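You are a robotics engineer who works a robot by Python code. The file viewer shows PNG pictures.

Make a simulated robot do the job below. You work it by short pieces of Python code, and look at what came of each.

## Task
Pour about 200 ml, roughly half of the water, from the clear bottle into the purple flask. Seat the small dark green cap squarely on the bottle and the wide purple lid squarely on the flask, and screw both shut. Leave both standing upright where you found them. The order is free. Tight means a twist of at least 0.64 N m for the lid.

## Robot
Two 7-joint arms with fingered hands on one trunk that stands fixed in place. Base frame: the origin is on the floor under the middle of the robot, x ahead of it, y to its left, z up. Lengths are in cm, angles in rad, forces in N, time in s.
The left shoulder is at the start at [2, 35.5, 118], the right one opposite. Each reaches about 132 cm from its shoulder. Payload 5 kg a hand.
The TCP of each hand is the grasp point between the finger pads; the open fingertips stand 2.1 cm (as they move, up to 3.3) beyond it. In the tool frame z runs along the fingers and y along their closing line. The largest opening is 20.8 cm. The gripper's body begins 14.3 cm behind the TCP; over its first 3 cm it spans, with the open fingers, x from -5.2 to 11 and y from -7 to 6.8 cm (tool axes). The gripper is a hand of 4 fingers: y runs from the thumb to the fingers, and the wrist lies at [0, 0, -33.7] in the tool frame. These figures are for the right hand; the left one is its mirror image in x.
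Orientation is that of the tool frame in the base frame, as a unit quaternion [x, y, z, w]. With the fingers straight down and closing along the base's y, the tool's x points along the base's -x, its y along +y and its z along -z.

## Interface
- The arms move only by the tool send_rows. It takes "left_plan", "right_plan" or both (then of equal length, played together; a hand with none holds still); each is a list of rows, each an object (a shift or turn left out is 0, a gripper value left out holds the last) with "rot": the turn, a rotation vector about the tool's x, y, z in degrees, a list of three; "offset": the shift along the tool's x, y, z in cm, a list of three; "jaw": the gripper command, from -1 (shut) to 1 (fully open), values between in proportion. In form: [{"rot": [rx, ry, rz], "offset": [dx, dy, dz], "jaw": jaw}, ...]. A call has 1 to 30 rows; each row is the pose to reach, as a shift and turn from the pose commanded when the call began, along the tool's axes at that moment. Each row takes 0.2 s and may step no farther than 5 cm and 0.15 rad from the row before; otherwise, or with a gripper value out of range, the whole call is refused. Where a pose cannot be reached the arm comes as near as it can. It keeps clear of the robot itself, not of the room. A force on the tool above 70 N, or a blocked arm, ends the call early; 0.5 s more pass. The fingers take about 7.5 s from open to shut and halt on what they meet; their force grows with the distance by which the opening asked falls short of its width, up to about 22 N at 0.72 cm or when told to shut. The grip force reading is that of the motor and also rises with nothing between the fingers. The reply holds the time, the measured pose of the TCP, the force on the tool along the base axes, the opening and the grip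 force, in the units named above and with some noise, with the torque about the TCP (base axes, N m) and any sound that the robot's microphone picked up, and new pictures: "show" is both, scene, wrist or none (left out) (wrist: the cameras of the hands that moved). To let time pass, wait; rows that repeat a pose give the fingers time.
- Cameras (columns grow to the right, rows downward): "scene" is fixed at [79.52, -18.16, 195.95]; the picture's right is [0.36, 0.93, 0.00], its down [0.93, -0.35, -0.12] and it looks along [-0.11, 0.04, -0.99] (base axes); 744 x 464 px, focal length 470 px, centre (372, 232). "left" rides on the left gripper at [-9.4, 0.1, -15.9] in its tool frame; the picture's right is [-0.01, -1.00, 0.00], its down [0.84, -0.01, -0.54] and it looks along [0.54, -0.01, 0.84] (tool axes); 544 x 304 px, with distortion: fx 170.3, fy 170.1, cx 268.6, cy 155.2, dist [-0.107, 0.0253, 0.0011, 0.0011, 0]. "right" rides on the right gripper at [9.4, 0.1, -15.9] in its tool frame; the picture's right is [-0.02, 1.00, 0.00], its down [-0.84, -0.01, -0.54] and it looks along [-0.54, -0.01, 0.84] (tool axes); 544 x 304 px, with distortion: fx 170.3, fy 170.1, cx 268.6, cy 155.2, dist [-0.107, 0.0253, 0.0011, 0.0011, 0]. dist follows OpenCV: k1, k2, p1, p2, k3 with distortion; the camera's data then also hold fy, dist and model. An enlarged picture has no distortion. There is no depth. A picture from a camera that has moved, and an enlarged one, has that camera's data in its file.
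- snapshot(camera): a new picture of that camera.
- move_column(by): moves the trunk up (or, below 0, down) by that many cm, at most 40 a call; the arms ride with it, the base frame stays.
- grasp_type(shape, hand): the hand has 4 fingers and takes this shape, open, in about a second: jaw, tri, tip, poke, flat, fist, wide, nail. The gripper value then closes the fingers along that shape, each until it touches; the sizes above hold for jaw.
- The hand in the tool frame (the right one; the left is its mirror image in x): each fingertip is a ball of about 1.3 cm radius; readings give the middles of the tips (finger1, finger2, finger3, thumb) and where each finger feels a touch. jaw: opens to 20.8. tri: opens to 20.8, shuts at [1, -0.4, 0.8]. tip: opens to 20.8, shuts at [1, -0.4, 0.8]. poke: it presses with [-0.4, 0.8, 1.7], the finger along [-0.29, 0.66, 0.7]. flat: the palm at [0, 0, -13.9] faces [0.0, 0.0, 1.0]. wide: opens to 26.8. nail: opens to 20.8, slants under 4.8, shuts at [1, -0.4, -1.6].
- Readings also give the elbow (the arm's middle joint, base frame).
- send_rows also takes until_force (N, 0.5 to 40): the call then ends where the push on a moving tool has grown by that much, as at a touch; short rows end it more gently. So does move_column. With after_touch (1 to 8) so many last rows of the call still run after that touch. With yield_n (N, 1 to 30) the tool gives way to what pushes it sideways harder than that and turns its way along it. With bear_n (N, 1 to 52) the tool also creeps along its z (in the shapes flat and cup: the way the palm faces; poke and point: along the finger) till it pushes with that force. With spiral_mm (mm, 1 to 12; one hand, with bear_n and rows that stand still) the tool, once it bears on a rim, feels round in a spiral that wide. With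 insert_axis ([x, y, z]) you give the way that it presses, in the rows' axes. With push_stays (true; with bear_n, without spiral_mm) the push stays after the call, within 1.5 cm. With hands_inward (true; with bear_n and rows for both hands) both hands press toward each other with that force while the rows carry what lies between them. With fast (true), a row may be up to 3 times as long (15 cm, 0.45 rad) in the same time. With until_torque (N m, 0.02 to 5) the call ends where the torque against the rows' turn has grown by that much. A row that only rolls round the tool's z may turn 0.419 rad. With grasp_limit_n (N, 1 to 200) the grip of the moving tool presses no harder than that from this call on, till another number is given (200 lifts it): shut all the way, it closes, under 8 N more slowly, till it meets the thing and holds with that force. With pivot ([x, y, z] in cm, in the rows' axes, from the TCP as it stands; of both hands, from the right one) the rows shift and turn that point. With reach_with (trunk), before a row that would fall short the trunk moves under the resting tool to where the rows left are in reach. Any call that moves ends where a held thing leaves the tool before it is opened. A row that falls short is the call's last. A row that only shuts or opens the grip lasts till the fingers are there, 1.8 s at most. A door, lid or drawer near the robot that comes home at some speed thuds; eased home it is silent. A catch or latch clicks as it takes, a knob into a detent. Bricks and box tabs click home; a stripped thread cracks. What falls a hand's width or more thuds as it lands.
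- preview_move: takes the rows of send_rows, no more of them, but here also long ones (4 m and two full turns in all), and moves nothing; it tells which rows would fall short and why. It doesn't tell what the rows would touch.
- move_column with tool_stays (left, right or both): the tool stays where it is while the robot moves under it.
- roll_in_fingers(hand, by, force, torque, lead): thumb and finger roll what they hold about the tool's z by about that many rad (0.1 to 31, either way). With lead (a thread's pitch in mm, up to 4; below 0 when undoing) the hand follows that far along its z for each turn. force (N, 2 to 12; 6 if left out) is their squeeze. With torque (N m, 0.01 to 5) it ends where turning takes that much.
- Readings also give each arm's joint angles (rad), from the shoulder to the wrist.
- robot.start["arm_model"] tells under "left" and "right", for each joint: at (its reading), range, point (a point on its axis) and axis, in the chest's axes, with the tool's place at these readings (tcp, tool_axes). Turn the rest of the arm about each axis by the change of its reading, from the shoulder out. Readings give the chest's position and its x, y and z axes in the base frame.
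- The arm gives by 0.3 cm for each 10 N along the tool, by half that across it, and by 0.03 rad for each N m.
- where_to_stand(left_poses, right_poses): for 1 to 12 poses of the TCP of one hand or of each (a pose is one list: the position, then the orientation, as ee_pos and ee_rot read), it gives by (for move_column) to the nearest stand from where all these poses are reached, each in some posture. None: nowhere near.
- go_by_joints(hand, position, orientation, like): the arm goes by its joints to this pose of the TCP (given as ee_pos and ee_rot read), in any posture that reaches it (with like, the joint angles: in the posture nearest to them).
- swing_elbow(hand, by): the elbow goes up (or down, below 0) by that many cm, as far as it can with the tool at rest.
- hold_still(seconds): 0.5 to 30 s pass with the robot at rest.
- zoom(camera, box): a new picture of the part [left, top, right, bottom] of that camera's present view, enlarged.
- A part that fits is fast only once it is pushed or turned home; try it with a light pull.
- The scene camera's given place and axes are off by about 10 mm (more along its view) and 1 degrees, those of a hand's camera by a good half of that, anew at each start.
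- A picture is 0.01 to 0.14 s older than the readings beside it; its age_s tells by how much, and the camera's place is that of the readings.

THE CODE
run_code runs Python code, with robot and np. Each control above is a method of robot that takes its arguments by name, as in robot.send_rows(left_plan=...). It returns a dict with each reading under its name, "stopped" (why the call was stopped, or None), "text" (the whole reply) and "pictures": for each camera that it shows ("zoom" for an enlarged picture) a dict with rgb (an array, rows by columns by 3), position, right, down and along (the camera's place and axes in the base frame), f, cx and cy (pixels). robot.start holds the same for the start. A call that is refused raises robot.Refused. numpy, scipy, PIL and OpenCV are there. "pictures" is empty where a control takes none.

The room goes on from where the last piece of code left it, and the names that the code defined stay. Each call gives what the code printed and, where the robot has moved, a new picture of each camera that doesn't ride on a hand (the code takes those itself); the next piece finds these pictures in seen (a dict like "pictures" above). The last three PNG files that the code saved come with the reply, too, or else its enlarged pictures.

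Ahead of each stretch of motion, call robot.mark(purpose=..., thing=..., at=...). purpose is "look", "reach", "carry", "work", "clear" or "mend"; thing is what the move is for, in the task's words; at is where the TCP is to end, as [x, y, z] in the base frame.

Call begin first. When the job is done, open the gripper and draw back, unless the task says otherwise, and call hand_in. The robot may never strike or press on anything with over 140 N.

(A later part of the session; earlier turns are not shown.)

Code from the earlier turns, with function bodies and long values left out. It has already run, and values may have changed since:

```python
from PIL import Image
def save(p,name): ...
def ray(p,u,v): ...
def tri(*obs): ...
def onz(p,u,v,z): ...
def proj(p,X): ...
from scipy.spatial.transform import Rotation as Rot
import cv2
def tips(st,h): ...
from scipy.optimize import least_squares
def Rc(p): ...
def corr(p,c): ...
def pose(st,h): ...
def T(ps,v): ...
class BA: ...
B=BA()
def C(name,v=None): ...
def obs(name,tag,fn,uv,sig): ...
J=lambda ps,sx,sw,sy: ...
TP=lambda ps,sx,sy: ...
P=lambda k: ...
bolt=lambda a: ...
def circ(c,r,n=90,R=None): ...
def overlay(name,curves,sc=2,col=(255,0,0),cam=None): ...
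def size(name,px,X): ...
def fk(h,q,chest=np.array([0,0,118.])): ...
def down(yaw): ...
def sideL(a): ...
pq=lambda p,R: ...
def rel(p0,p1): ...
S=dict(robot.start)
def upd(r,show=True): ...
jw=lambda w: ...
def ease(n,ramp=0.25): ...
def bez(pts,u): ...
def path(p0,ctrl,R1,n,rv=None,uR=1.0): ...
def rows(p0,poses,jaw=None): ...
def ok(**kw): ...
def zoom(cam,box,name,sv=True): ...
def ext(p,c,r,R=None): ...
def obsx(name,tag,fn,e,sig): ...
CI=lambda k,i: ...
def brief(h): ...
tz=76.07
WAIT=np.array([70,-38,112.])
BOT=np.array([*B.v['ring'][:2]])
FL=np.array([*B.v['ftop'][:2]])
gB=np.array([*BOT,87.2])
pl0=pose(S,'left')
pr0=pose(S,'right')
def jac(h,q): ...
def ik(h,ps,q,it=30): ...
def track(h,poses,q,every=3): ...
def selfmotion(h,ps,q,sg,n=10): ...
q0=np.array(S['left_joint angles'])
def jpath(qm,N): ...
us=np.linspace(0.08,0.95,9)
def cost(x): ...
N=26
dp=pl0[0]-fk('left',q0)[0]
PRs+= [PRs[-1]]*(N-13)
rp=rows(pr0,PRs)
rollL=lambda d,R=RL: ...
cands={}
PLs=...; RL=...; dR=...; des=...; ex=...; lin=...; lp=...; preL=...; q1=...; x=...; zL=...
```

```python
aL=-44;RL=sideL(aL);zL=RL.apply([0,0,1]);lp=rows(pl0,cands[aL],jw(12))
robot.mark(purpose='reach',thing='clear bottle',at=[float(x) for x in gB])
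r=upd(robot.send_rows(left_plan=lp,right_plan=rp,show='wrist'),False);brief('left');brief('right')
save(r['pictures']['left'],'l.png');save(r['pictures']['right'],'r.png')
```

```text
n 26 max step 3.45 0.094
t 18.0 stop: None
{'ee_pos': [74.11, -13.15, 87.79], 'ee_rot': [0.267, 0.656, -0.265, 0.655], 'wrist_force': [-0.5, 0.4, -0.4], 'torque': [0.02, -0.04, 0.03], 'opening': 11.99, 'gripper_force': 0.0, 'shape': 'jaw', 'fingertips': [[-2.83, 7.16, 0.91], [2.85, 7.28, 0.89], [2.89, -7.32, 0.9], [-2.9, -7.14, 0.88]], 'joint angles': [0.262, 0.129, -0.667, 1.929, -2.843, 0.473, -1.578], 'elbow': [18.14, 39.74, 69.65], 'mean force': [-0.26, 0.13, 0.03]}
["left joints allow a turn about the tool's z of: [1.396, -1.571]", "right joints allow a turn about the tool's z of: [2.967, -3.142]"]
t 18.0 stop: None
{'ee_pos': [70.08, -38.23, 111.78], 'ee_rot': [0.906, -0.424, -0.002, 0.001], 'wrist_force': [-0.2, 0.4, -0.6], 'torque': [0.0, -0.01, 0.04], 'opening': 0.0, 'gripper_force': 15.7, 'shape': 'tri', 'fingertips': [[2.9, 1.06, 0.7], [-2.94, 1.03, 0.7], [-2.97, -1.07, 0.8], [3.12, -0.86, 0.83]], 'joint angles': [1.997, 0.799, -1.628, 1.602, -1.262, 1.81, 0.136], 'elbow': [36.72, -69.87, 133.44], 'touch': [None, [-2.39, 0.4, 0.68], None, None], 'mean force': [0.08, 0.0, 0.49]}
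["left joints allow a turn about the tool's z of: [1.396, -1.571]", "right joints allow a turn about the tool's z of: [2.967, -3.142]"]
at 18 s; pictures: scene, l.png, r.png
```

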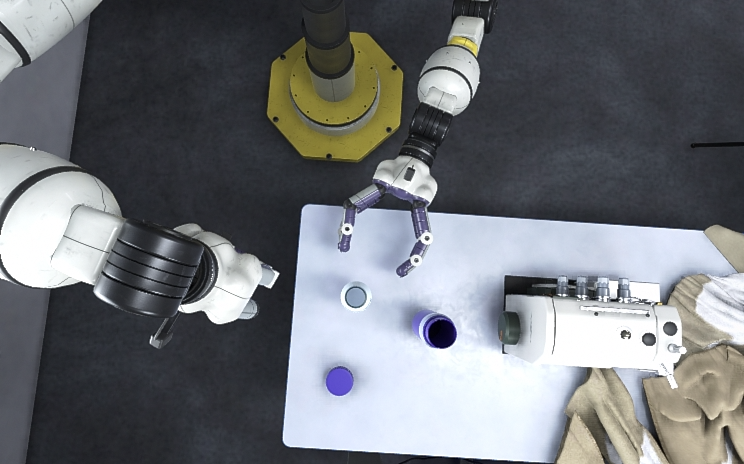

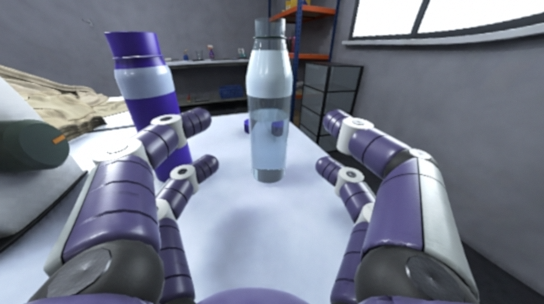

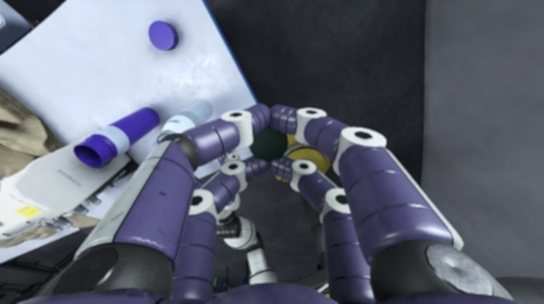

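```python
def capview(name):
    zoom('right',[225,120,315,180],name,False);ps=pose(S,'right')
    return overlay(name,[circ(T(ps,[0,0,0.25]),2.2,R=ps[1])])
Image.fromarray(capview('c6')).save('a.png')
zoom('left',[210,5,330,72],'b1',False);zoom('left',[210,60,330,127],'b2',False);zoom('left',[210,120,330,190],'b3',False);zoom('left',[85,22,185,80],'f1',False)
bx,by=BOT;fx,fy=FL
cur=[circ([bx,by,z_],r_) for z_,r_ in [(tz,3.4),(88.3,3.4),(92,3.4),(98.8,2.2),(100.9,1.9)]]+[circ([fx,fy,z_],r_) for z_,r_ in [(95,3.75),(99.9,2.98)]]
Image.fromarray(np.vstack([overlay(k,cur) for k in('b1','f1')])).save('b.png')
Image.fromarray(np.vstack([overlay(k,cur) for k in('b2','b3')])).save('c.png')
```

```text
at 18 s; pictures: a.png, b.png, c.png
```

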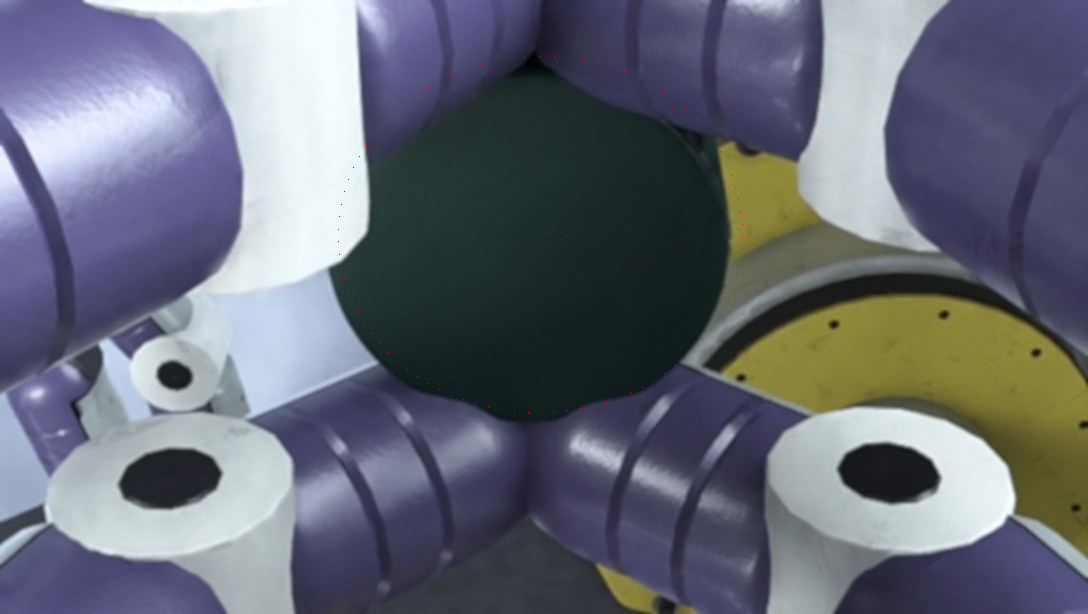

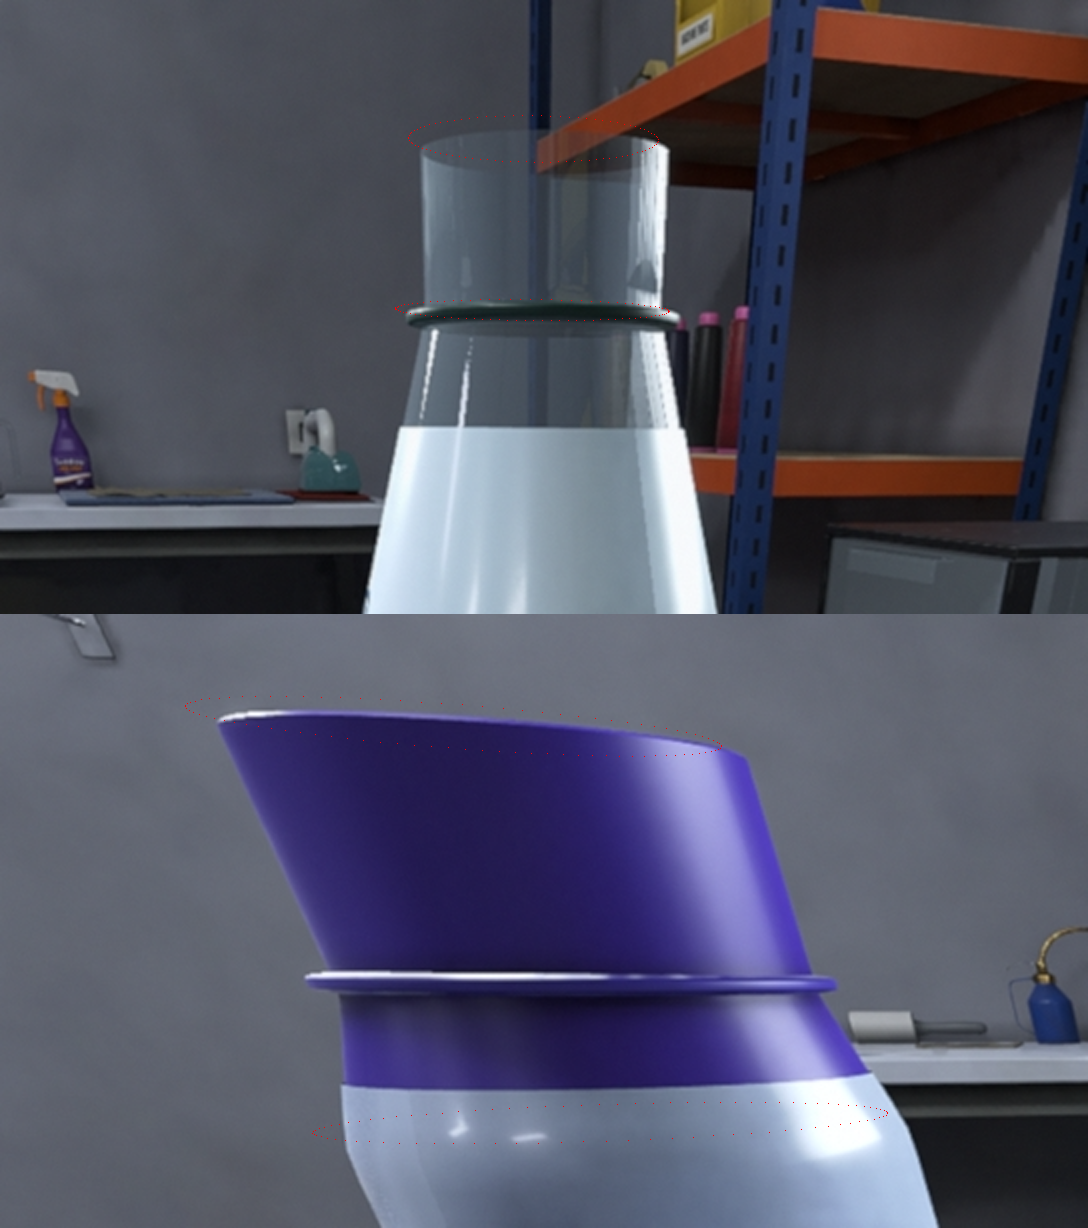

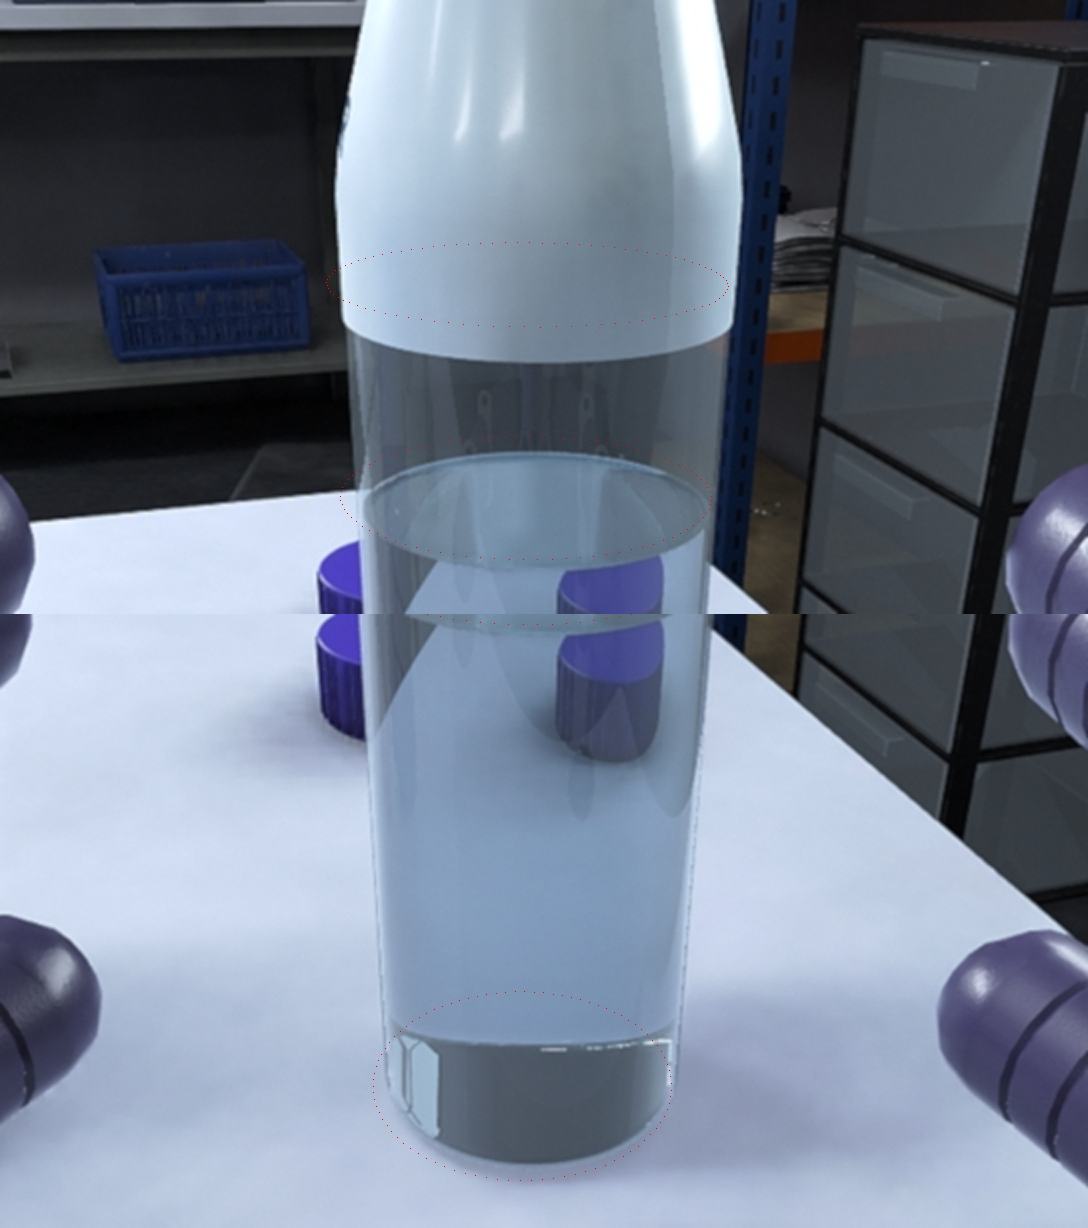

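```python
B.add('btop',[100.7,1.9])
obsx('b1','ring',CI('ring',2),[405/2,None,681/2,None],2);obs('b1','ringc',P('ring'),(543/2,319/2),2)
obsx('b1','top',lambda v:(np.r_[v['ring'][:2],v['btop'][0]],v['btop'][1]),np.array([420,129,670,173])/2,2)
obsx('f1','ftop',CI('ftop',3),[218/2,96/2,748/2,None],3)
zoom('right',[65,125,145,175],'f2',False);zoom('right',[120,10,210,60],'d2',False)
B.solve(False)
for k in('scene','left','right','cap','lid','ring','ftop','rad','btop'):print(k,B.v[k].round(3),B.sd[k].round(3))
def prof(name,ul,ur,v,c):
    p=C(name);nrm=np.r_[c-p['position'][:2],0];nrm/=np.linalg.norm(nrm);X=[]
    for u in(ul,ur):
        o,d=ray(p,u/2,v/2);X.append(o+d*((np.r_[c,0]-o)@nrm)/(d@nrm))
    D=np.linalg.norm(c-p['position'][:2]);h=np.linalg.norm(X[0]-X[1])/2
    return round((X[0][2]+X[1][2])/2,2),round(h*D/np.hypot(D,h),2),((X[0]+X[1])/2)[:2].round(2)
c=B.v['ring'][:2]
for a in [('b1',420,670,151),('b1',425,663,300),('b1',421,667,333),('b1',403,682,426),('b1',399,685,429),('b1',364,718,610),('b2',335,743,185),('b2',343,733,315),('b2',348,728,335),('b2',358,714,508),('b2',363,708,508),('b3',386,678,1070-614)]: print(a,prof(*a,c))
for a in [('f1',218,748,125),('f1',328,811,355),('f1',304,837,368)]: print(a,prof(*a,B.v['ftop'][:2]))
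Image.fromarray(np.vstack([overlay('f2',[circ(B.v['ftop'],B.v['rad'][3])]),overlay('d2',[circ(B.v['lid'],B.v['rad'][1])])])).save('a.png')
```

```text
scene [ 0.217  0.784 -0.079 -0.005  0.019  0.003] [0.107 0.133 0.154 0.001 0.001 0.001]
left [ 0.268  0.125 -0.036  0.    -0.012 -0.005] [0.053 0.062 0.083 0.002 0.001 0.002]
right [-0.278  0.554 -0.013  0.002  0.01  -0.   ] [0.062 0.077 0.106 0.002 0.002 0.002]
cap [ 63.076 -14.807  78.227] [0.045 0.048 0.181]
lid [ 99.513 -31.764  78.682] [0.109 0.092 0.332]
ring [ 81.663 -20.393  98.751] [0.057 0.053 0.072]
ftop [94.758 -6.753 99.815] [0.078 0.068 0.093]
rad [2.169 3.294 2.206 2.98 ] [0.021 0.03  0.017 0.018]
btop [100.82    1.919] [0.065 0.044]
('b1', 420, 670, 151) (np.float64(100.84), np.float64(1.92), array([ 81.65, -20.4 ]))
('b1', 425, 663, 300) (np.float64(98.99), np.float64(1.92), array([ 81.65, -20.41]))
('b1', 421, 667, 333) (np.float64(98.56), np.float64(2.0), array([ 81.64, -20.41]))
('b1', 403, 682, 426) (np.float64(97.28), np.float64(2.34), array([ 81.65, -20.41]))
('b1', 399, 685, 429) (np.float64(97.24), np.float64(2.4), array([ 81.66, -20.4 ]))
('b1', 364, 718, 610) (np.float64(94.5), np.float64(3.16), array([ 81.64, -20.41]))
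('b2', 335, 743, 185) (np.float64(93.52), np.float64(3.36), array([ 81.65, -20.4 ]))
('b2', 343, 733, 315) (np.float64(91.45), np.float64(3.36), array([ 81.65, -20.41]))
('b2', 348, 728, 335) (np.float64(91.11), np.float64(3.29), array([ 81.64, -20.41]))
('b2', 358, 714, 508) (np.float64(88.0), np.float64(3.29), array([ 81.65, -20.41]))
('b2', 363, 708, 508) (np.float64(88.0), np.float64(3.19), array([ 81.65, -20.41]))
('b3', 386, 678, 456) (np.float64(76.26), np.float64(3.31), array([ 81.62, -20.44]))
('f1', 218, 748, 125) (np.float64(99.85), np.float64(3.09), array([94.75, -6.8 ]))
('f1', 328, 811, 355) (np.float64(97.07), np.float64(3.01), array([94.75, -6.78]))
('f1', 304, 837, 368) (np.float64(96.9), np.float64(3.33), array([94.76, -6.77]))
at 18 s; pictures: a.png
```

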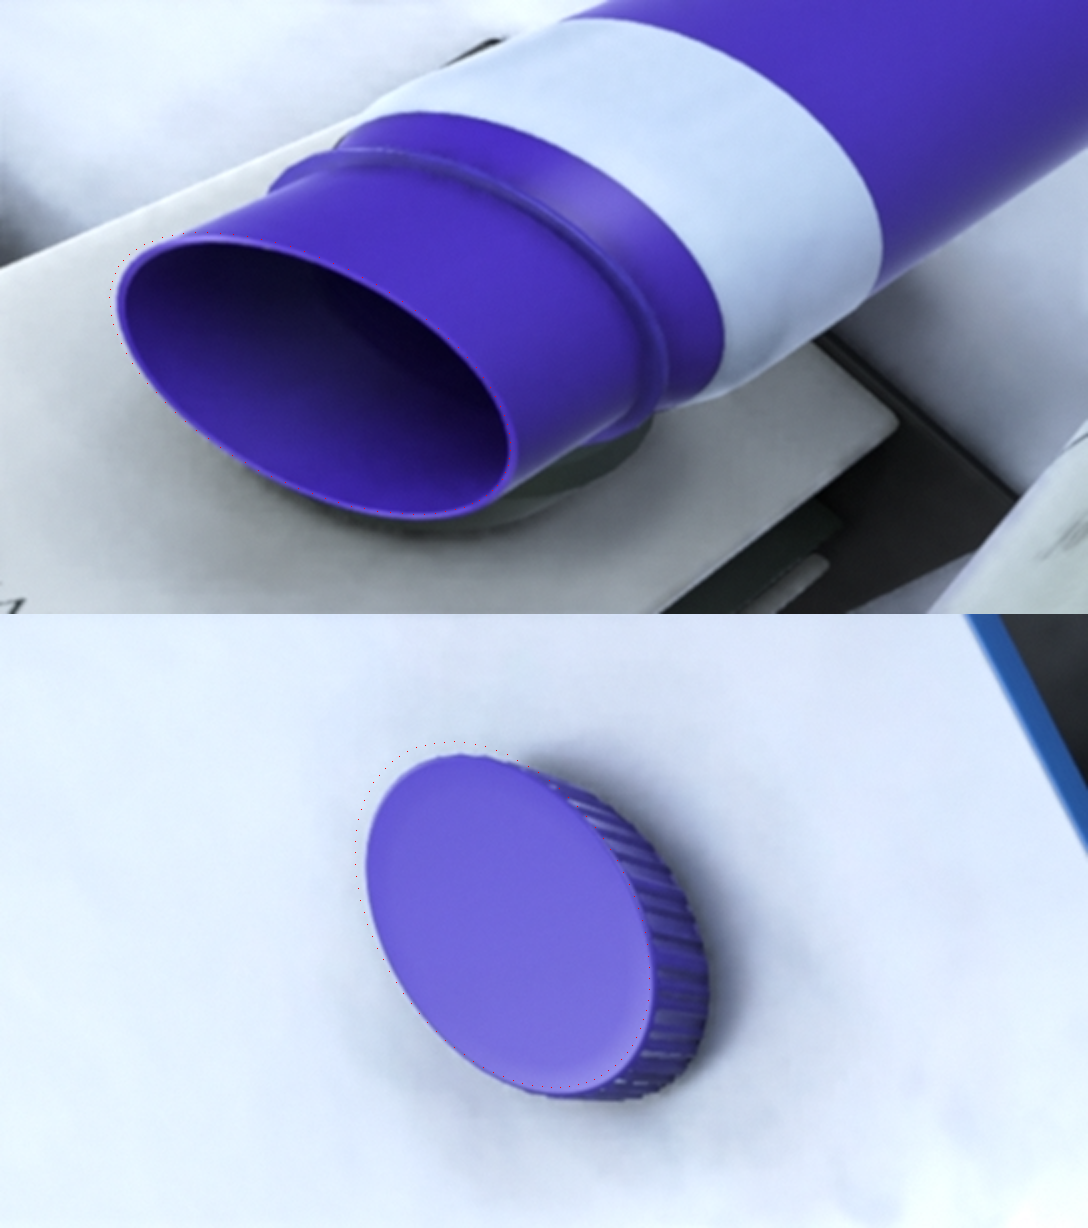

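```python
obsx('f2','ftop',CI('ftop',3),np.array([116,237,519,520])/2,3)
obsx('d2','lid',CI('lid',1),np.array([366,754-614,656,1096-614])/2,3)
B.solve(False)
for k in('lid','ring','ftop','rad','btop'):print(k,B.v[k].round(3),B.sd[k].round(3))
BOT=B.v['ring'][:2].copy();FL=B.v['ftop'][:2].copy();FZ=B.v['ftop'][2];BZ=B.v['btop'][0]
hh=np.linspace(0.2,24.75,800);rr=np.interp(hh,[0,17.45,18.4,21.2,22.5,22.8,25],[3.2,3.2,3.0,2.24,1.9,1.82,1.82])
def vol(t,head=0):
    t=np.radians(t);lev=24.75*np.cos(t)-1.82*np.sin(t)+head
    d=np.clip((lev-hh*np.cos(t))/np.sin(t)/rr,-1,1)
    return (rr**2*(np.arccos(-d)+d*np.sqrt(1-d*d))).sum()*(hh[1]-hh[0])
print([(t,round(vol(t)),round(vol(t,.2))) for t in range(72,92)])
nL=np.array([-zL[1],zL[0],0])
gB=np.array([*BOT,87.2])-0.5*zL
LIP=np.array([-(BZ-87.2),1.92,0.5]);print(RL.apply(LIP),nL)
def pourpose(t,back=1.2,up=1.7):
    R=rollL(t,RL);return (np.r_[FL,FZ]-back*nL+[0,0,up]-R.apply(LIP),R)
pl0=pose(S,'left')
ps=[(gB,RL),(gB+[0,0,5],RL)]+[(gB+[0,0,10],rollL(40,RL))]+[pourpose(t) for t in(70,80,85,88,91,95,100)]
print([p[0].round(1) for p in ps]);print(ok(left_plan=[rel(pl0,p) for p in ps]))
q=track('left',ps,S['left_joint angles'],1)
```

```text
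lid [ 99.478 -31.745  78.547] [0.096 0.078 0.233]
ring [ 81.637 -20.377  98.753] [0.054 0.05  0.071]
ftop [94.715 -6.744 99.829] [0.071 0.065 0.087]
rad [2.181 3.293 2.205 2.98 ] [0.02  0.027 0.017 0.017]
btop [100.825   1.918] [0.064 0.043]
[(72, 562, 577), (73, 551, 566), (74, 539, 555), (75, 524, 542), (76, 508, 527), (77, 489, 509), (78, 466, 489), (79, 440, 465), (80, 411, 437), (81, 381, 407), (82, 349, 376), (83, 317, 344), (84, 284, 311), (85, 251, 278), (86, 219, 245), (87, 187, 213), (88, 156, 182), (89, 127, 151), (90, 99, 122), (91, 73, 94)]
[ 1.69341397  1.03380323 13.62453425] [0.69465837 0.7193398  0.        ]
[array([ 81.3, -20. ,  87.2]), array([ 81.3, -20. ,  92.2]), array([ 81.3, -20. ,  97.2]), array([ 84.2, -16.9,  98.7]), array([ 84. , -17.2, 101.1]), array([ 84. , -17.1, 102.3]), array([ 84. , -17.1, 103. ]), array([ 84.1, -17. , 103.7]), array([ 84.2, -16.9, 104.6]), array([ 84.4, -16.7, 105.8])]
True
0 [ 0.39  0.   -0.69  1.69 -2.85  0.41 -1.59] [24. 33. 72.]
1 [ 0.42 -0.02 -0.67  1.75 -2.86  0.5  -1.58] [25. 32. 73.]
2 [ 0.33 -0.24 -0.46  1.79 -2.73  0.69 -1.26] [21. 22. 73.]
3 [ 0.32 -0.38 -0.27  1.78 -2.62  0.81 -1.01] [20. 16. 75.]
4 [ 0.33 -0.47 -0.21  1.8  -2.65  0.88 -0.88] [20. 12. 76.]
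5 [ 0.33 -0.51 -0.19  1.81 -2.67  0.91 -0.82] [20. 10. 77.]
6 [ 0.34 -0.53 -0.17  1.81 -2.68  0.93 -0.79] [20.  9. 78.]
7 [ 0.34 -0.55 -0.15  1.81 -2.69  0.95 -0.75] [20.  8. 79.]
8 [ 0.35 -0.58 -0.13  1.82 -2.7   0.98 -0.7 ] [20.  7. 80.]
9 [ 0.37 -0.62 -0.1   1.82 -2.71  1.01 -0.64] [20.  6. 81.]
at 18 s; pictures: scene
```

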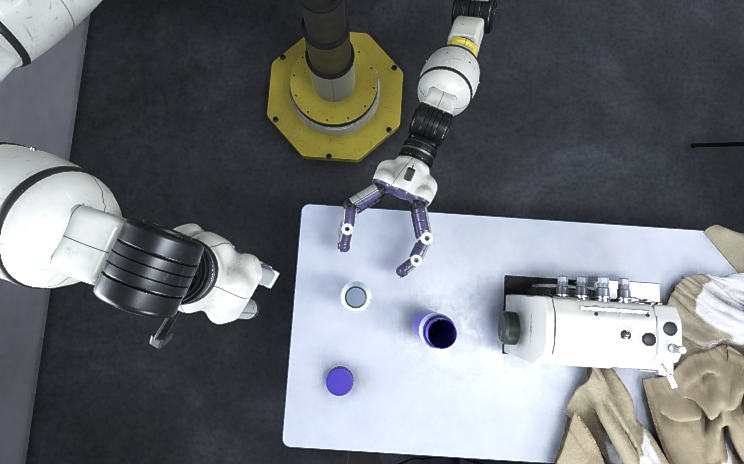

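```python
gB=np.array([*BOT,87.2])-0.7*zL;LIP=np.array([-(BZ-87.2),1.92,0.7])
robot.mark(purpose='reach',thing='clear bottle',at=[float(x) for x in gB])
pl0=pose(S,'left');ps=path(pl0,[gB-5*zL,gB],RL,8);ps+=[ps[-1]]*2
r=upd(robot.send_rows(left_plan=rows(pl0,ps,[jw(8.8)]*8+[-1]*2),show='wrist'),False);brief('left');print(S['right_touch'],S['right_fingertips'])
save(r['pictures']['left'],'l.png');zoom('scene',[296,245,430,335],'s4')
```

```text
n 10 max step 1.48 0.001
t 21.9 stop: None
{'ee_pos': [81.45, -20.07, 87.3], 'ee_rot': [0.264, 0.655, -0.263, 0.657], 'wrist_force': [1.6, -1.3, 0.3], 'torque': [-0.06, -0.03, -0.02], 'opening': 6.08, 'gripper_force': 22.4, 'shape': 'jaw', 'fingertips': [[-2.95, 4.03, 0.72], [2.89, 3.98, 0.79], [2.97, -4.33, 0.79], [-2.91, -4.37, 0.82]], 'joint angles': [0.312, -0.099, -0.567, 1.688, -2.686, 0.456, -1.901], 'elbow': [20.52, 28.36, 70.87], 'mean force': [0.73, -0.6, -0.13], 'touch': [[-2.99, 3.09, 0.7], [2.95, 3.03, 0.61], [2.92, -3.43, 0.9], [-2.87, -3.36, 0.91]]}
["left joints allow a turn about the tool's z of: [1.396, -0.698]"]
[None, [-2.35, 0.4, 0.68], None, None] [[2.9, 1.06, 0.7], [-2.94, 1.03, 0.7], [-2.97, -1.07, 0.8], [3.12, -0.86, 0.83]]
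at 22 s; pictures: scene, l.png, s4.png
```

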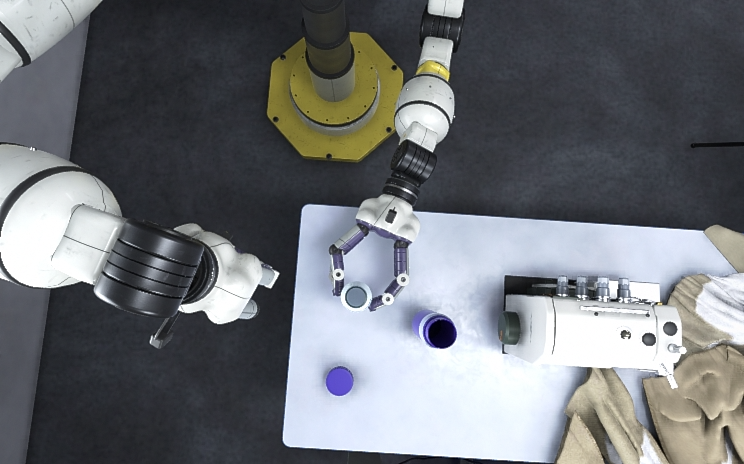

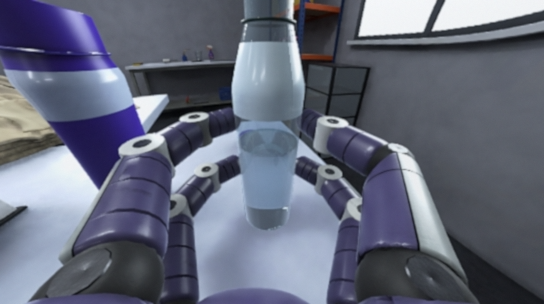

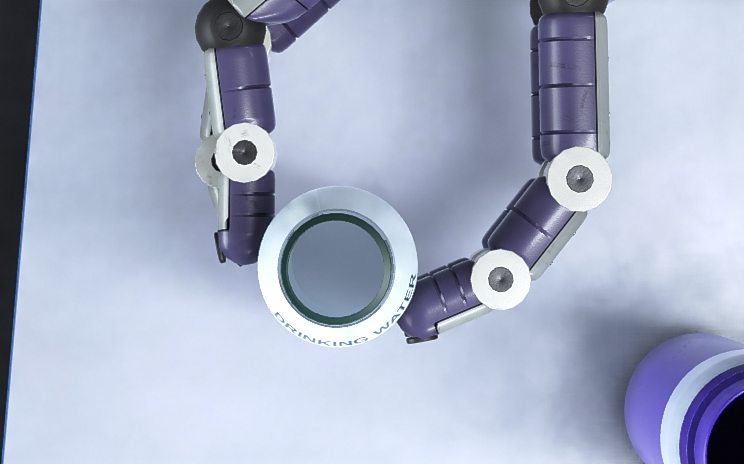

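```python
PB=pose(S,'left')
c=onz(C('s4'),336.5,269.5,B.v['ring'][2]);ct=PB[1].inv().apply(c-PB[0]);print(c,ct)
LIP=np.array([-(BZ-87.27),1.92-0.1,0.5])
def carry_in(p0,t1,N=24):
    e1=pourpose(t1,up=2.0);out=[]
    for e in ease(N,0.25):
        k=np.clip((e-0.12)/0.88,0,1);k=k*k*(3-2*k)*0.5+0.5*k**1.3
        pos=p0[0]+(e1[0]-p0[0])*np.array([k,k,e])
        out.append((pos,rollL(t1*k,RL)))
    return out
ps=carry_in(PB,68)
for p in ps[::3]:
    lip=T(p,LIP);print(p[0].round(1),'lip',round((lip[:2]-FL)@nL[:2],1),round(lip[2]-FZ,1))
print(robot.preview_move(left_plan=rows(PB,ps+[pourpose(t) for t in(74,80,85,90,95)]))['text'])
```

```text
[ 81.65728907 -20.31811552  98.7533624 ] [-11.45271568  -0.00867314   0.34535293]
[ 81.4 -20.1  87.4] lip -17.0 1.1
[ 81.4 -20.1  88.4] lip -17.0 2.1
[ 81.6 -19.8  90. ] lip -15.6 3.6
[ 82.1 -19.3  91.7] lip -12.4 4.5
[ 82.7 -18.6  93.4] lip -8.6 4.4
[ 83.3 -17.9  95.1] lip -5.1 3.6
[ 83.9 -17.2  96.8] lip -2.6 2.5
[ 84.3 -16.9  98.1] lip -1.4 2.0
n 29 max step 1.43 0.105
every row is in reach
left fingertips at the last pose, as now bent (base frame): [[86.4, -15.3, 100.2], [82.4, -19.5, 100.7], [82.9, -18.9, 109.0], [86.9, -14.8, 108.5]]
at 22 s; pictures: scene
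```

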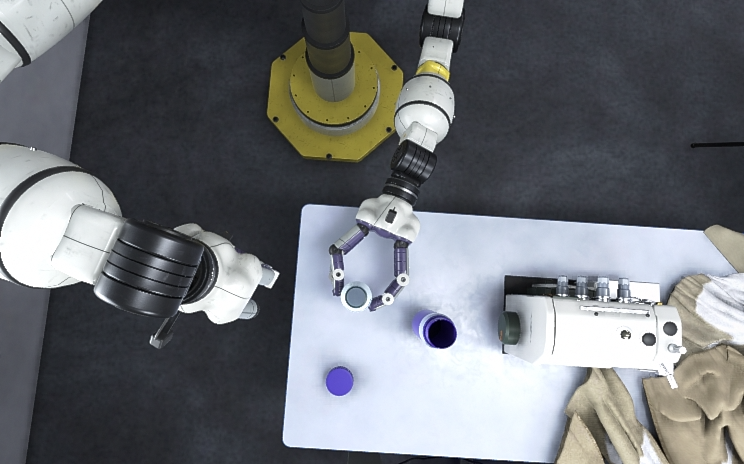

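```python
LIP=np.array([-(BZ-87.27),1.88,0.4])
ps=carry_in(PB,68);ps+=[ps[-1]]*6
robot.mark(purpose='carry',thing='clear bottle',at=[float(x) for x in ps[-1][0]])
r=upd(robot.send_rows(left_plan=rows(PB,ps),show='wrist'),False);brief('left');print(S['right_touch'])
save(r['pictures']['left'],'l.png');zoom('scene',[300,250,470,360],'s5',False);zoom('right',[60,100,190,190],'p1',False)
def botcurves(ps,off=(0,0.4)):
    Rx=ps[1]*Rot.from_rotvec([0,np.pi/2,0])
    return [circ(T(ps,[87.27-z_,*off]),r_,R=Rx) for z_,r_ in[(BZ,1.92),(98.75,2.2),(91.3,3.36),(tz,3.3)]]
cur=botcurves(pose(S,'left'))+[circ(B.v['ftop'],2.98)]
Image.fromarray(overlay('s5',cur)).save('a.png');Image.fromarray(overlay('p1',cur)).save('b.png')
```

```text
n 30 max step 0.65 0.088
t 28.0 stop: None
{'ee_pos': [84.2, -16.68, 98.44], 'ee_rot': [-0.147, 0.69, -0.587, 0.397], 'wrist_force': [-0.3, 0.1, -4.6], 'torque': [0.13, -0.12, 0.04], 'opening': 6.04, 'gripper_force': 21.7, 'shape': 'jaw', 'fingertips': [[-2.95, 4.03, 0.72], [2.89, 3.98, 0.79], [2.97, -4.33, 0.79], [-2.91, -4.37, 0.82]], 'joint angles': [0.374, -0.23, -0.386, 1.777, -2.637, 0.717, -0.841], 'elbow': [23.22, 22.62, 73.24], 'mean force': [-0.02, -0.03, -3.67], 'touch': [[-2.94, 3.09, 0.76], [2.92, 3.12, 0.63], [2.91, -3.34, 0.78], [-2.99, -3.39, 0.83]]}
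["left joints allow a turn about the tool's z of: [2.793, -0.175]"]
[None, [-2.37, 0.45, 0.71], None, None]
at 28 s; pictures: scene, l.png, a.png, b.png
```

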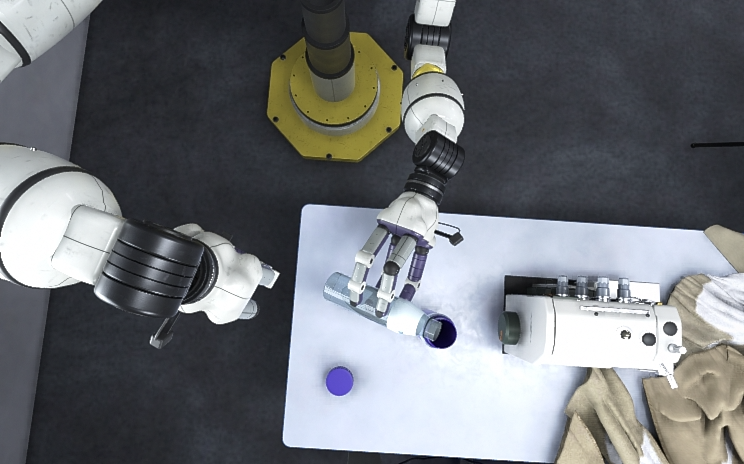

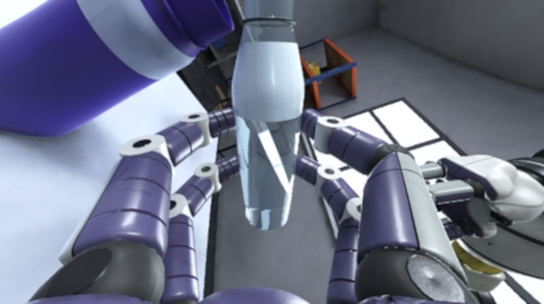

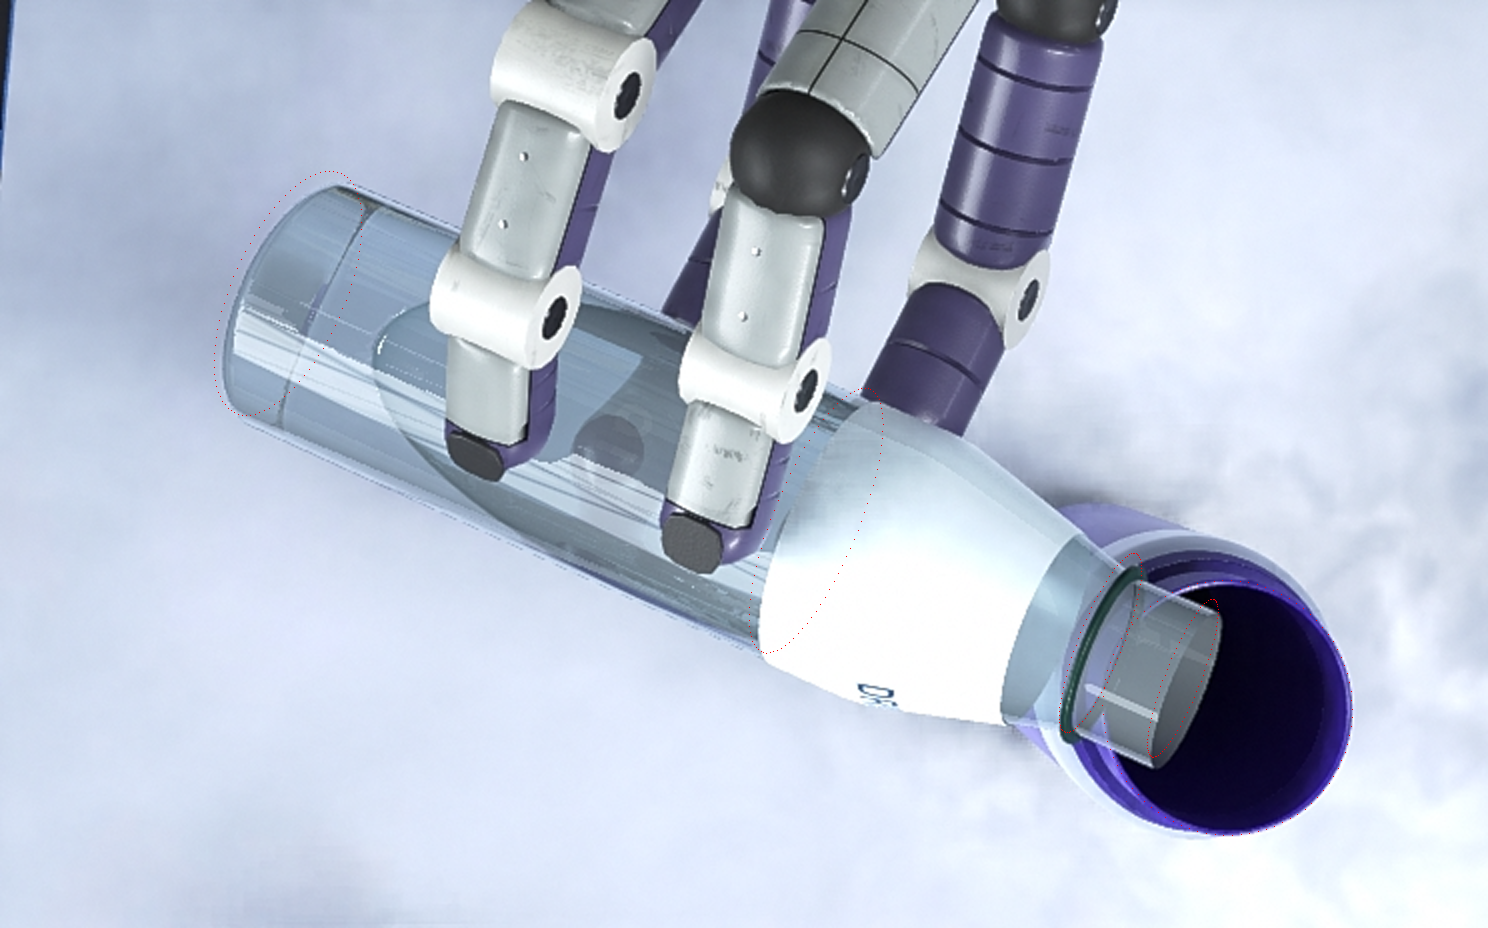

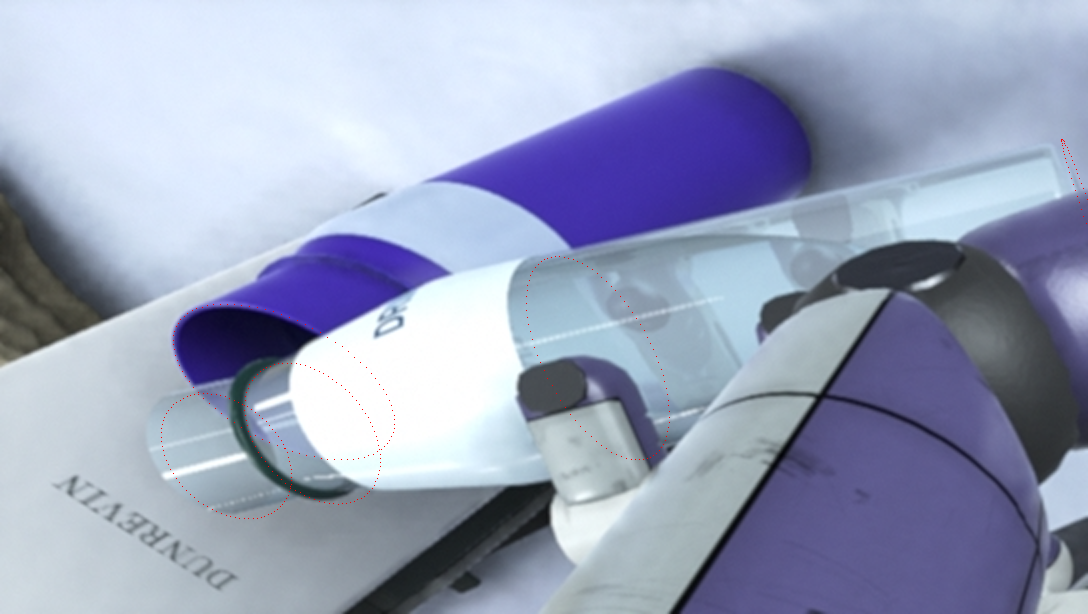

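```python
CL=ps[-1];tcur=68;upcur=2.0;bk=1.2
def tilt(t1,n,hold,up=1.6,back=1.35):
    global CL,tcur,upcur,bk
    ps=[pourpose(tcur+(t1-tcur)*e,bk+(back-bk)*e,upcur+(up-upcur)*e) for e in ease(n,0.35)];ps+=[ps[-1]]*hold
    pl=rows(CL,ps)
    if not ok(left_plan=pl): return
    r=upd(robot.send_rows(left_plan=pl,show='wrist'),False);CL=ps[-1];tcur=t1;upcur=up;bk=back
    m=pose(S,'left');print('tilt',round(np.degrees(np.arccos(m[1].apply([-1,0,0])[2])),2),'lip',(T(m,LIP)-np.r_[FL,FZ]).round(2));brief('left');print(S['right_touch'])
    return r
def pourpics():
    zoom('left',[150,0,390,240],'w1');zoom('left',[190,0,310,66],'w2');zoom('scene',[370,290,494,367],'w3')
print(ok(left_plan=rows(CL,[pourpose(t) for t in range(70,94,2)])))
tilt(81.5,12,8);pourpics()
```

```text
n 12 max step 0.48 0.035
True
n 20 max step 0.32 0.026
tilt 81.85 lip [-1.   -0.63  1.37]
t 32.1 stop: None
{'ee_pos': [83.92, -16.94, 101.14], 'ee_rot': [-0.229, 0.668, -0.63, 0.322], 'wrist_force': [0.5, 0.7, -4.7], 'torque': [0.06, -0.04, -0.02], 'opening': 5.99, 'gripper_force': 22.0, 'shape': 'jaw', 'fingertips': [[-2.92, 4.04, 0.84], [2.89, 3.98, 0.79], [2.97, -4.33, 0.79], [-2.91, -4.37, 0.82]], 'joint angles': [0.414, -0.201, -0.426, 1.803, -2.688, 0.74, -0.49], 'elbow': [25.18, 23.75, 74.0], 'mean force': [0.11, -0.11, -4.12], 'touch': [[-2.92, 3.12, 0.65], [2.89, 3.16, 0.69], [2.94, -3.26, 0.91], [-2.89, -3.25, 0.89]]}
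["left joints allow a turn about the tool's z of: [2.967, -0.175]"]
[None, [-2.42, 0.39, 0.73], None, None]
at 32 s; pictures: scene, w1.png, w2.png, w3.png
```

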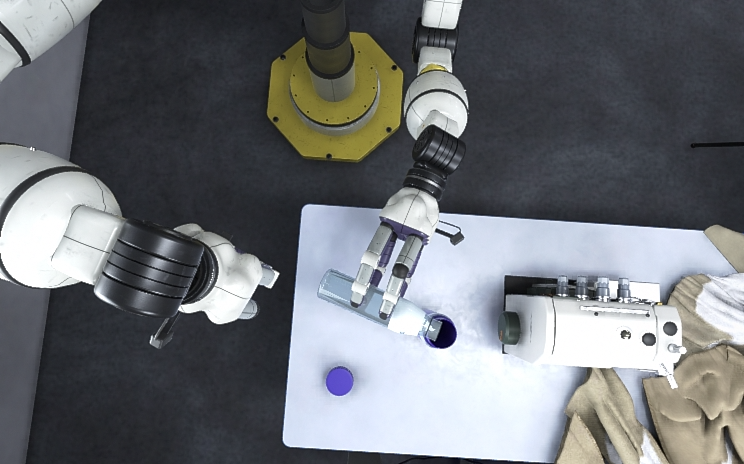

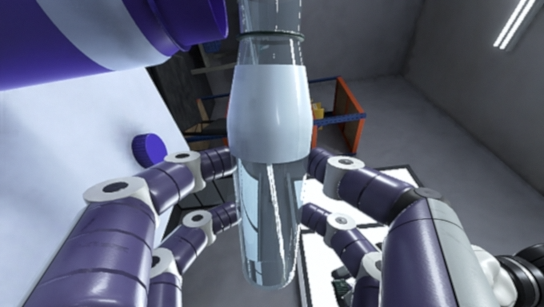

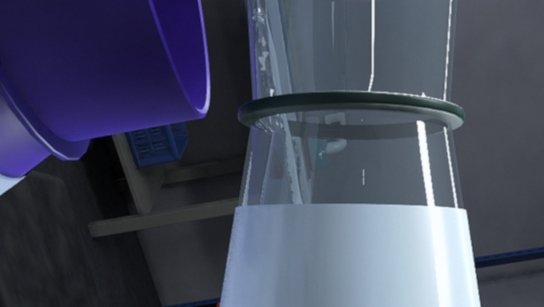

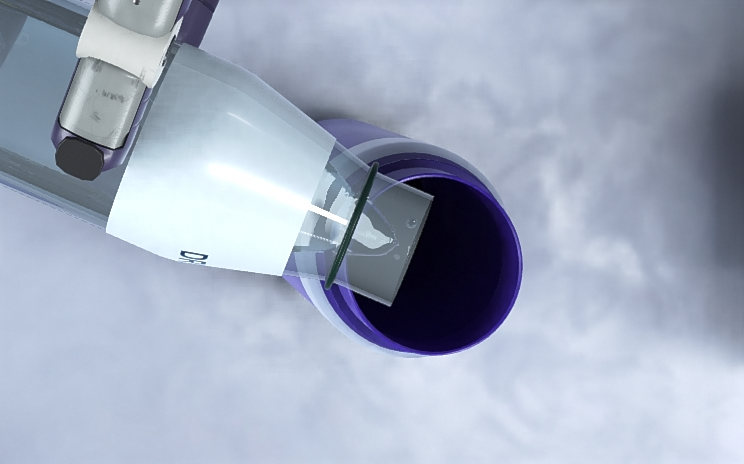

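```python
robot.mark(purpose='work',thing='clear bottle',at=[float(x) for x in pourpose(88)[0]])
tilt(85,12,6);pourpics()
```

```text
n 18 max step 0.09 0.007
tilt 84.94 lip [-1.14 -0.77  1.43]
t 35.8 stop: None
{'ee_pos': [83.76, -17.04, 101.94], 'ee_rot': [-0.246, 0.662, -0.639, 0.304], 'wrist_force': [0.8, 0.9, -3.1], 'torque': [0.06, 0.02, 0.01], 'opening': 5.99, 'gripper_force': 22.2, 'shape': 'jaw', 'fingertips': [[-2.92, 4.04, 0.84], [2.89, 3.98, 0.79], [2.97, -4.33, 0.79], [-2.91, -4.37, 0.82]], 'joint angles': [0.415, -0.223, -0.407, 1.808, -2.686, 0.764, -0.456], 'elbow': [24.99, 22.75, 74.36], 'mean force': [-0.1, -0.08, -3.7], 'touch': [[-2.95, 3.13, 0.7], [2.92, 3.1, 0.7], [2.92, -3.3, 0.92], [-2.84, -3.29, 0.88]]}
["left joints allow a turn about the tool's z of: [3.142, -0.175]"]
[None, [-2.36, 0.37, 0.7], None, None]
at 36 s; pictures: scene, w1.png, w2.png, w3.png
```

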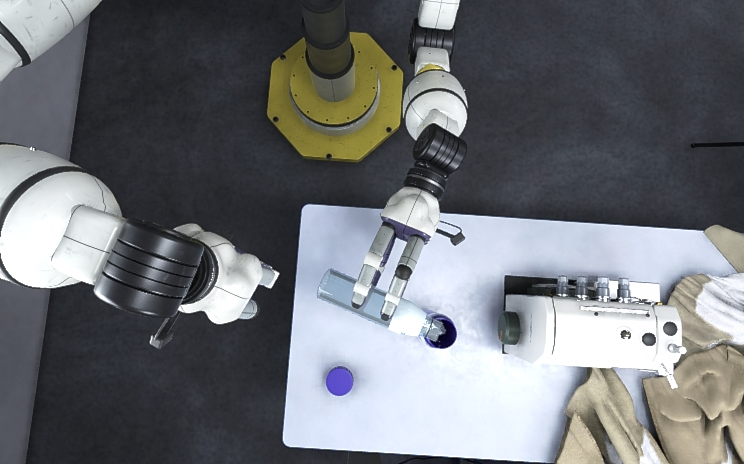

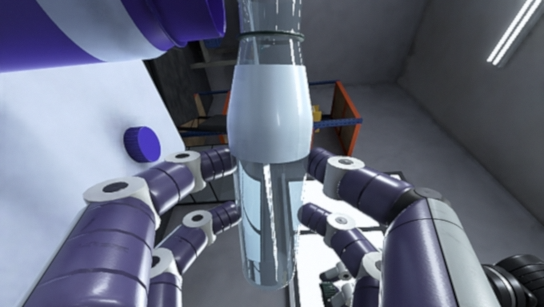

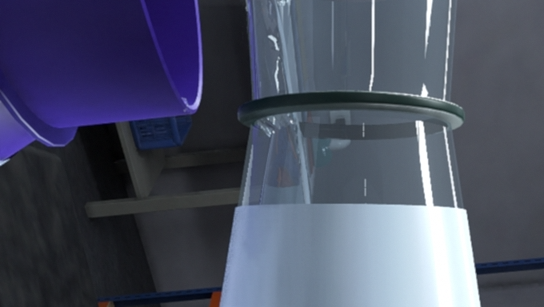

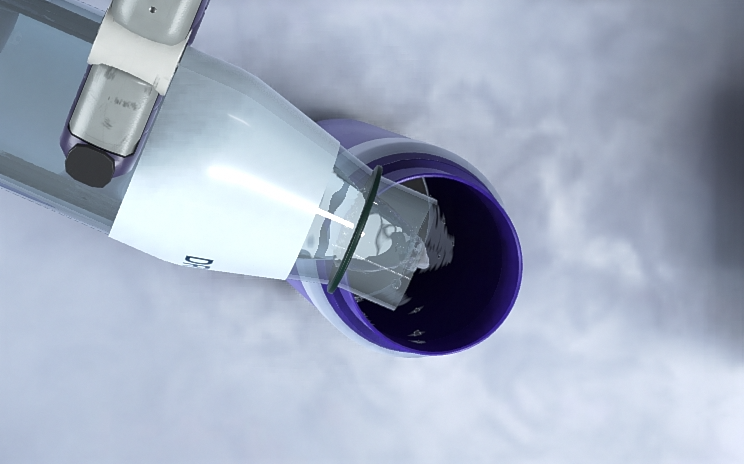

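```python
from scipy.optimize import brentq
tilt(88,10,12)
zoom('left',[215,110,325,235],'w1',False);zoom('left',[215,0,315,56],'w2',False);zoom('scene',[370,290,494,367],'w3')
def waterline(ps,V):
    t=np.arccos(ps[1].apply([-1,0,0])[2]);hd=brentq(lambda h:vol(np.degrees(t),h)-V,-25,5)
    lev=24.75*np.cos(t)-1.82*np.sin(t)+hd;d=((lev-hh*np.cos(t))/np.sin(t))[::10];r_=rr[::10];h_=hh[::10];m=abs(d)<r_
    w=np.sqrt(r_[m]**2-d[m]**2)
    return np.vstack([T(ps,np.stack([87.27-tz-h_[m],-d[m]-0.05,0.5+sg*w],1)) for sg in(-1,1)])
def wpic(name,Vs):
    p=C(name);im=cv2.resize(p['rgb'],None,fx=2,fy=2,interpolation=cv2.INTER_CUBIC)
    for V,col in zip(Vs,[(255,0,0),(0,255,0),(255,255,0)]):
        for q in proj(p,waterline(pose(S,'left'),V)): cv2.circle(im,(int(2*q[0]),int(2*q[1])),0,col,2)
    return im
Image.fromarray(np.vstack([wpic('w2',[175,250]),wpic('w1',[175,250])])).save('a.png')
```

```text
n 22 max step 0.1 0.007
tilt 88.37 lip [-0.91 -0.67  1.45]
t 43.5 stop: None
{'ee_pos': [84.09, -16.95, 102.77], 'ee_rot': [-0.268, 0.655, -0.646, 0.286], 'wrist_force': [-0.2, -0.5, -2.5], 'torque': [0.03, 0.01, 0.01], 'opening': 5.99, 'gripper_force': 22.3, 'shape': 'jaw', 'fingertips': [[-2.94, 3.97, 0.76], [2.89, 3.98, 0.79], [2.97, -4.33, 0.79], [-2.91, -4.37, 0.82]], 'joint angles': [0.438, -0.202, -0.426, 1.815, -2.707, 0.77, -0.342], 'elbow': [25.99, 23.66, 74.35], 'mean force': [0.0, 0.01, -2.97], 'touch': [[-2.91, 3.1, 0.62], [2.89, 3.06, 0.68], [2.89, -3.3, 0.93], [-2.92, -3.32, 0.94]]}
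["left joints allow a turn about the tool's z of: [3.142, -0.175]"]
[None, [-2.39, 0.38, 0.64], None, None]
at 44 s; pictures: scene, w3.png, a.png
```

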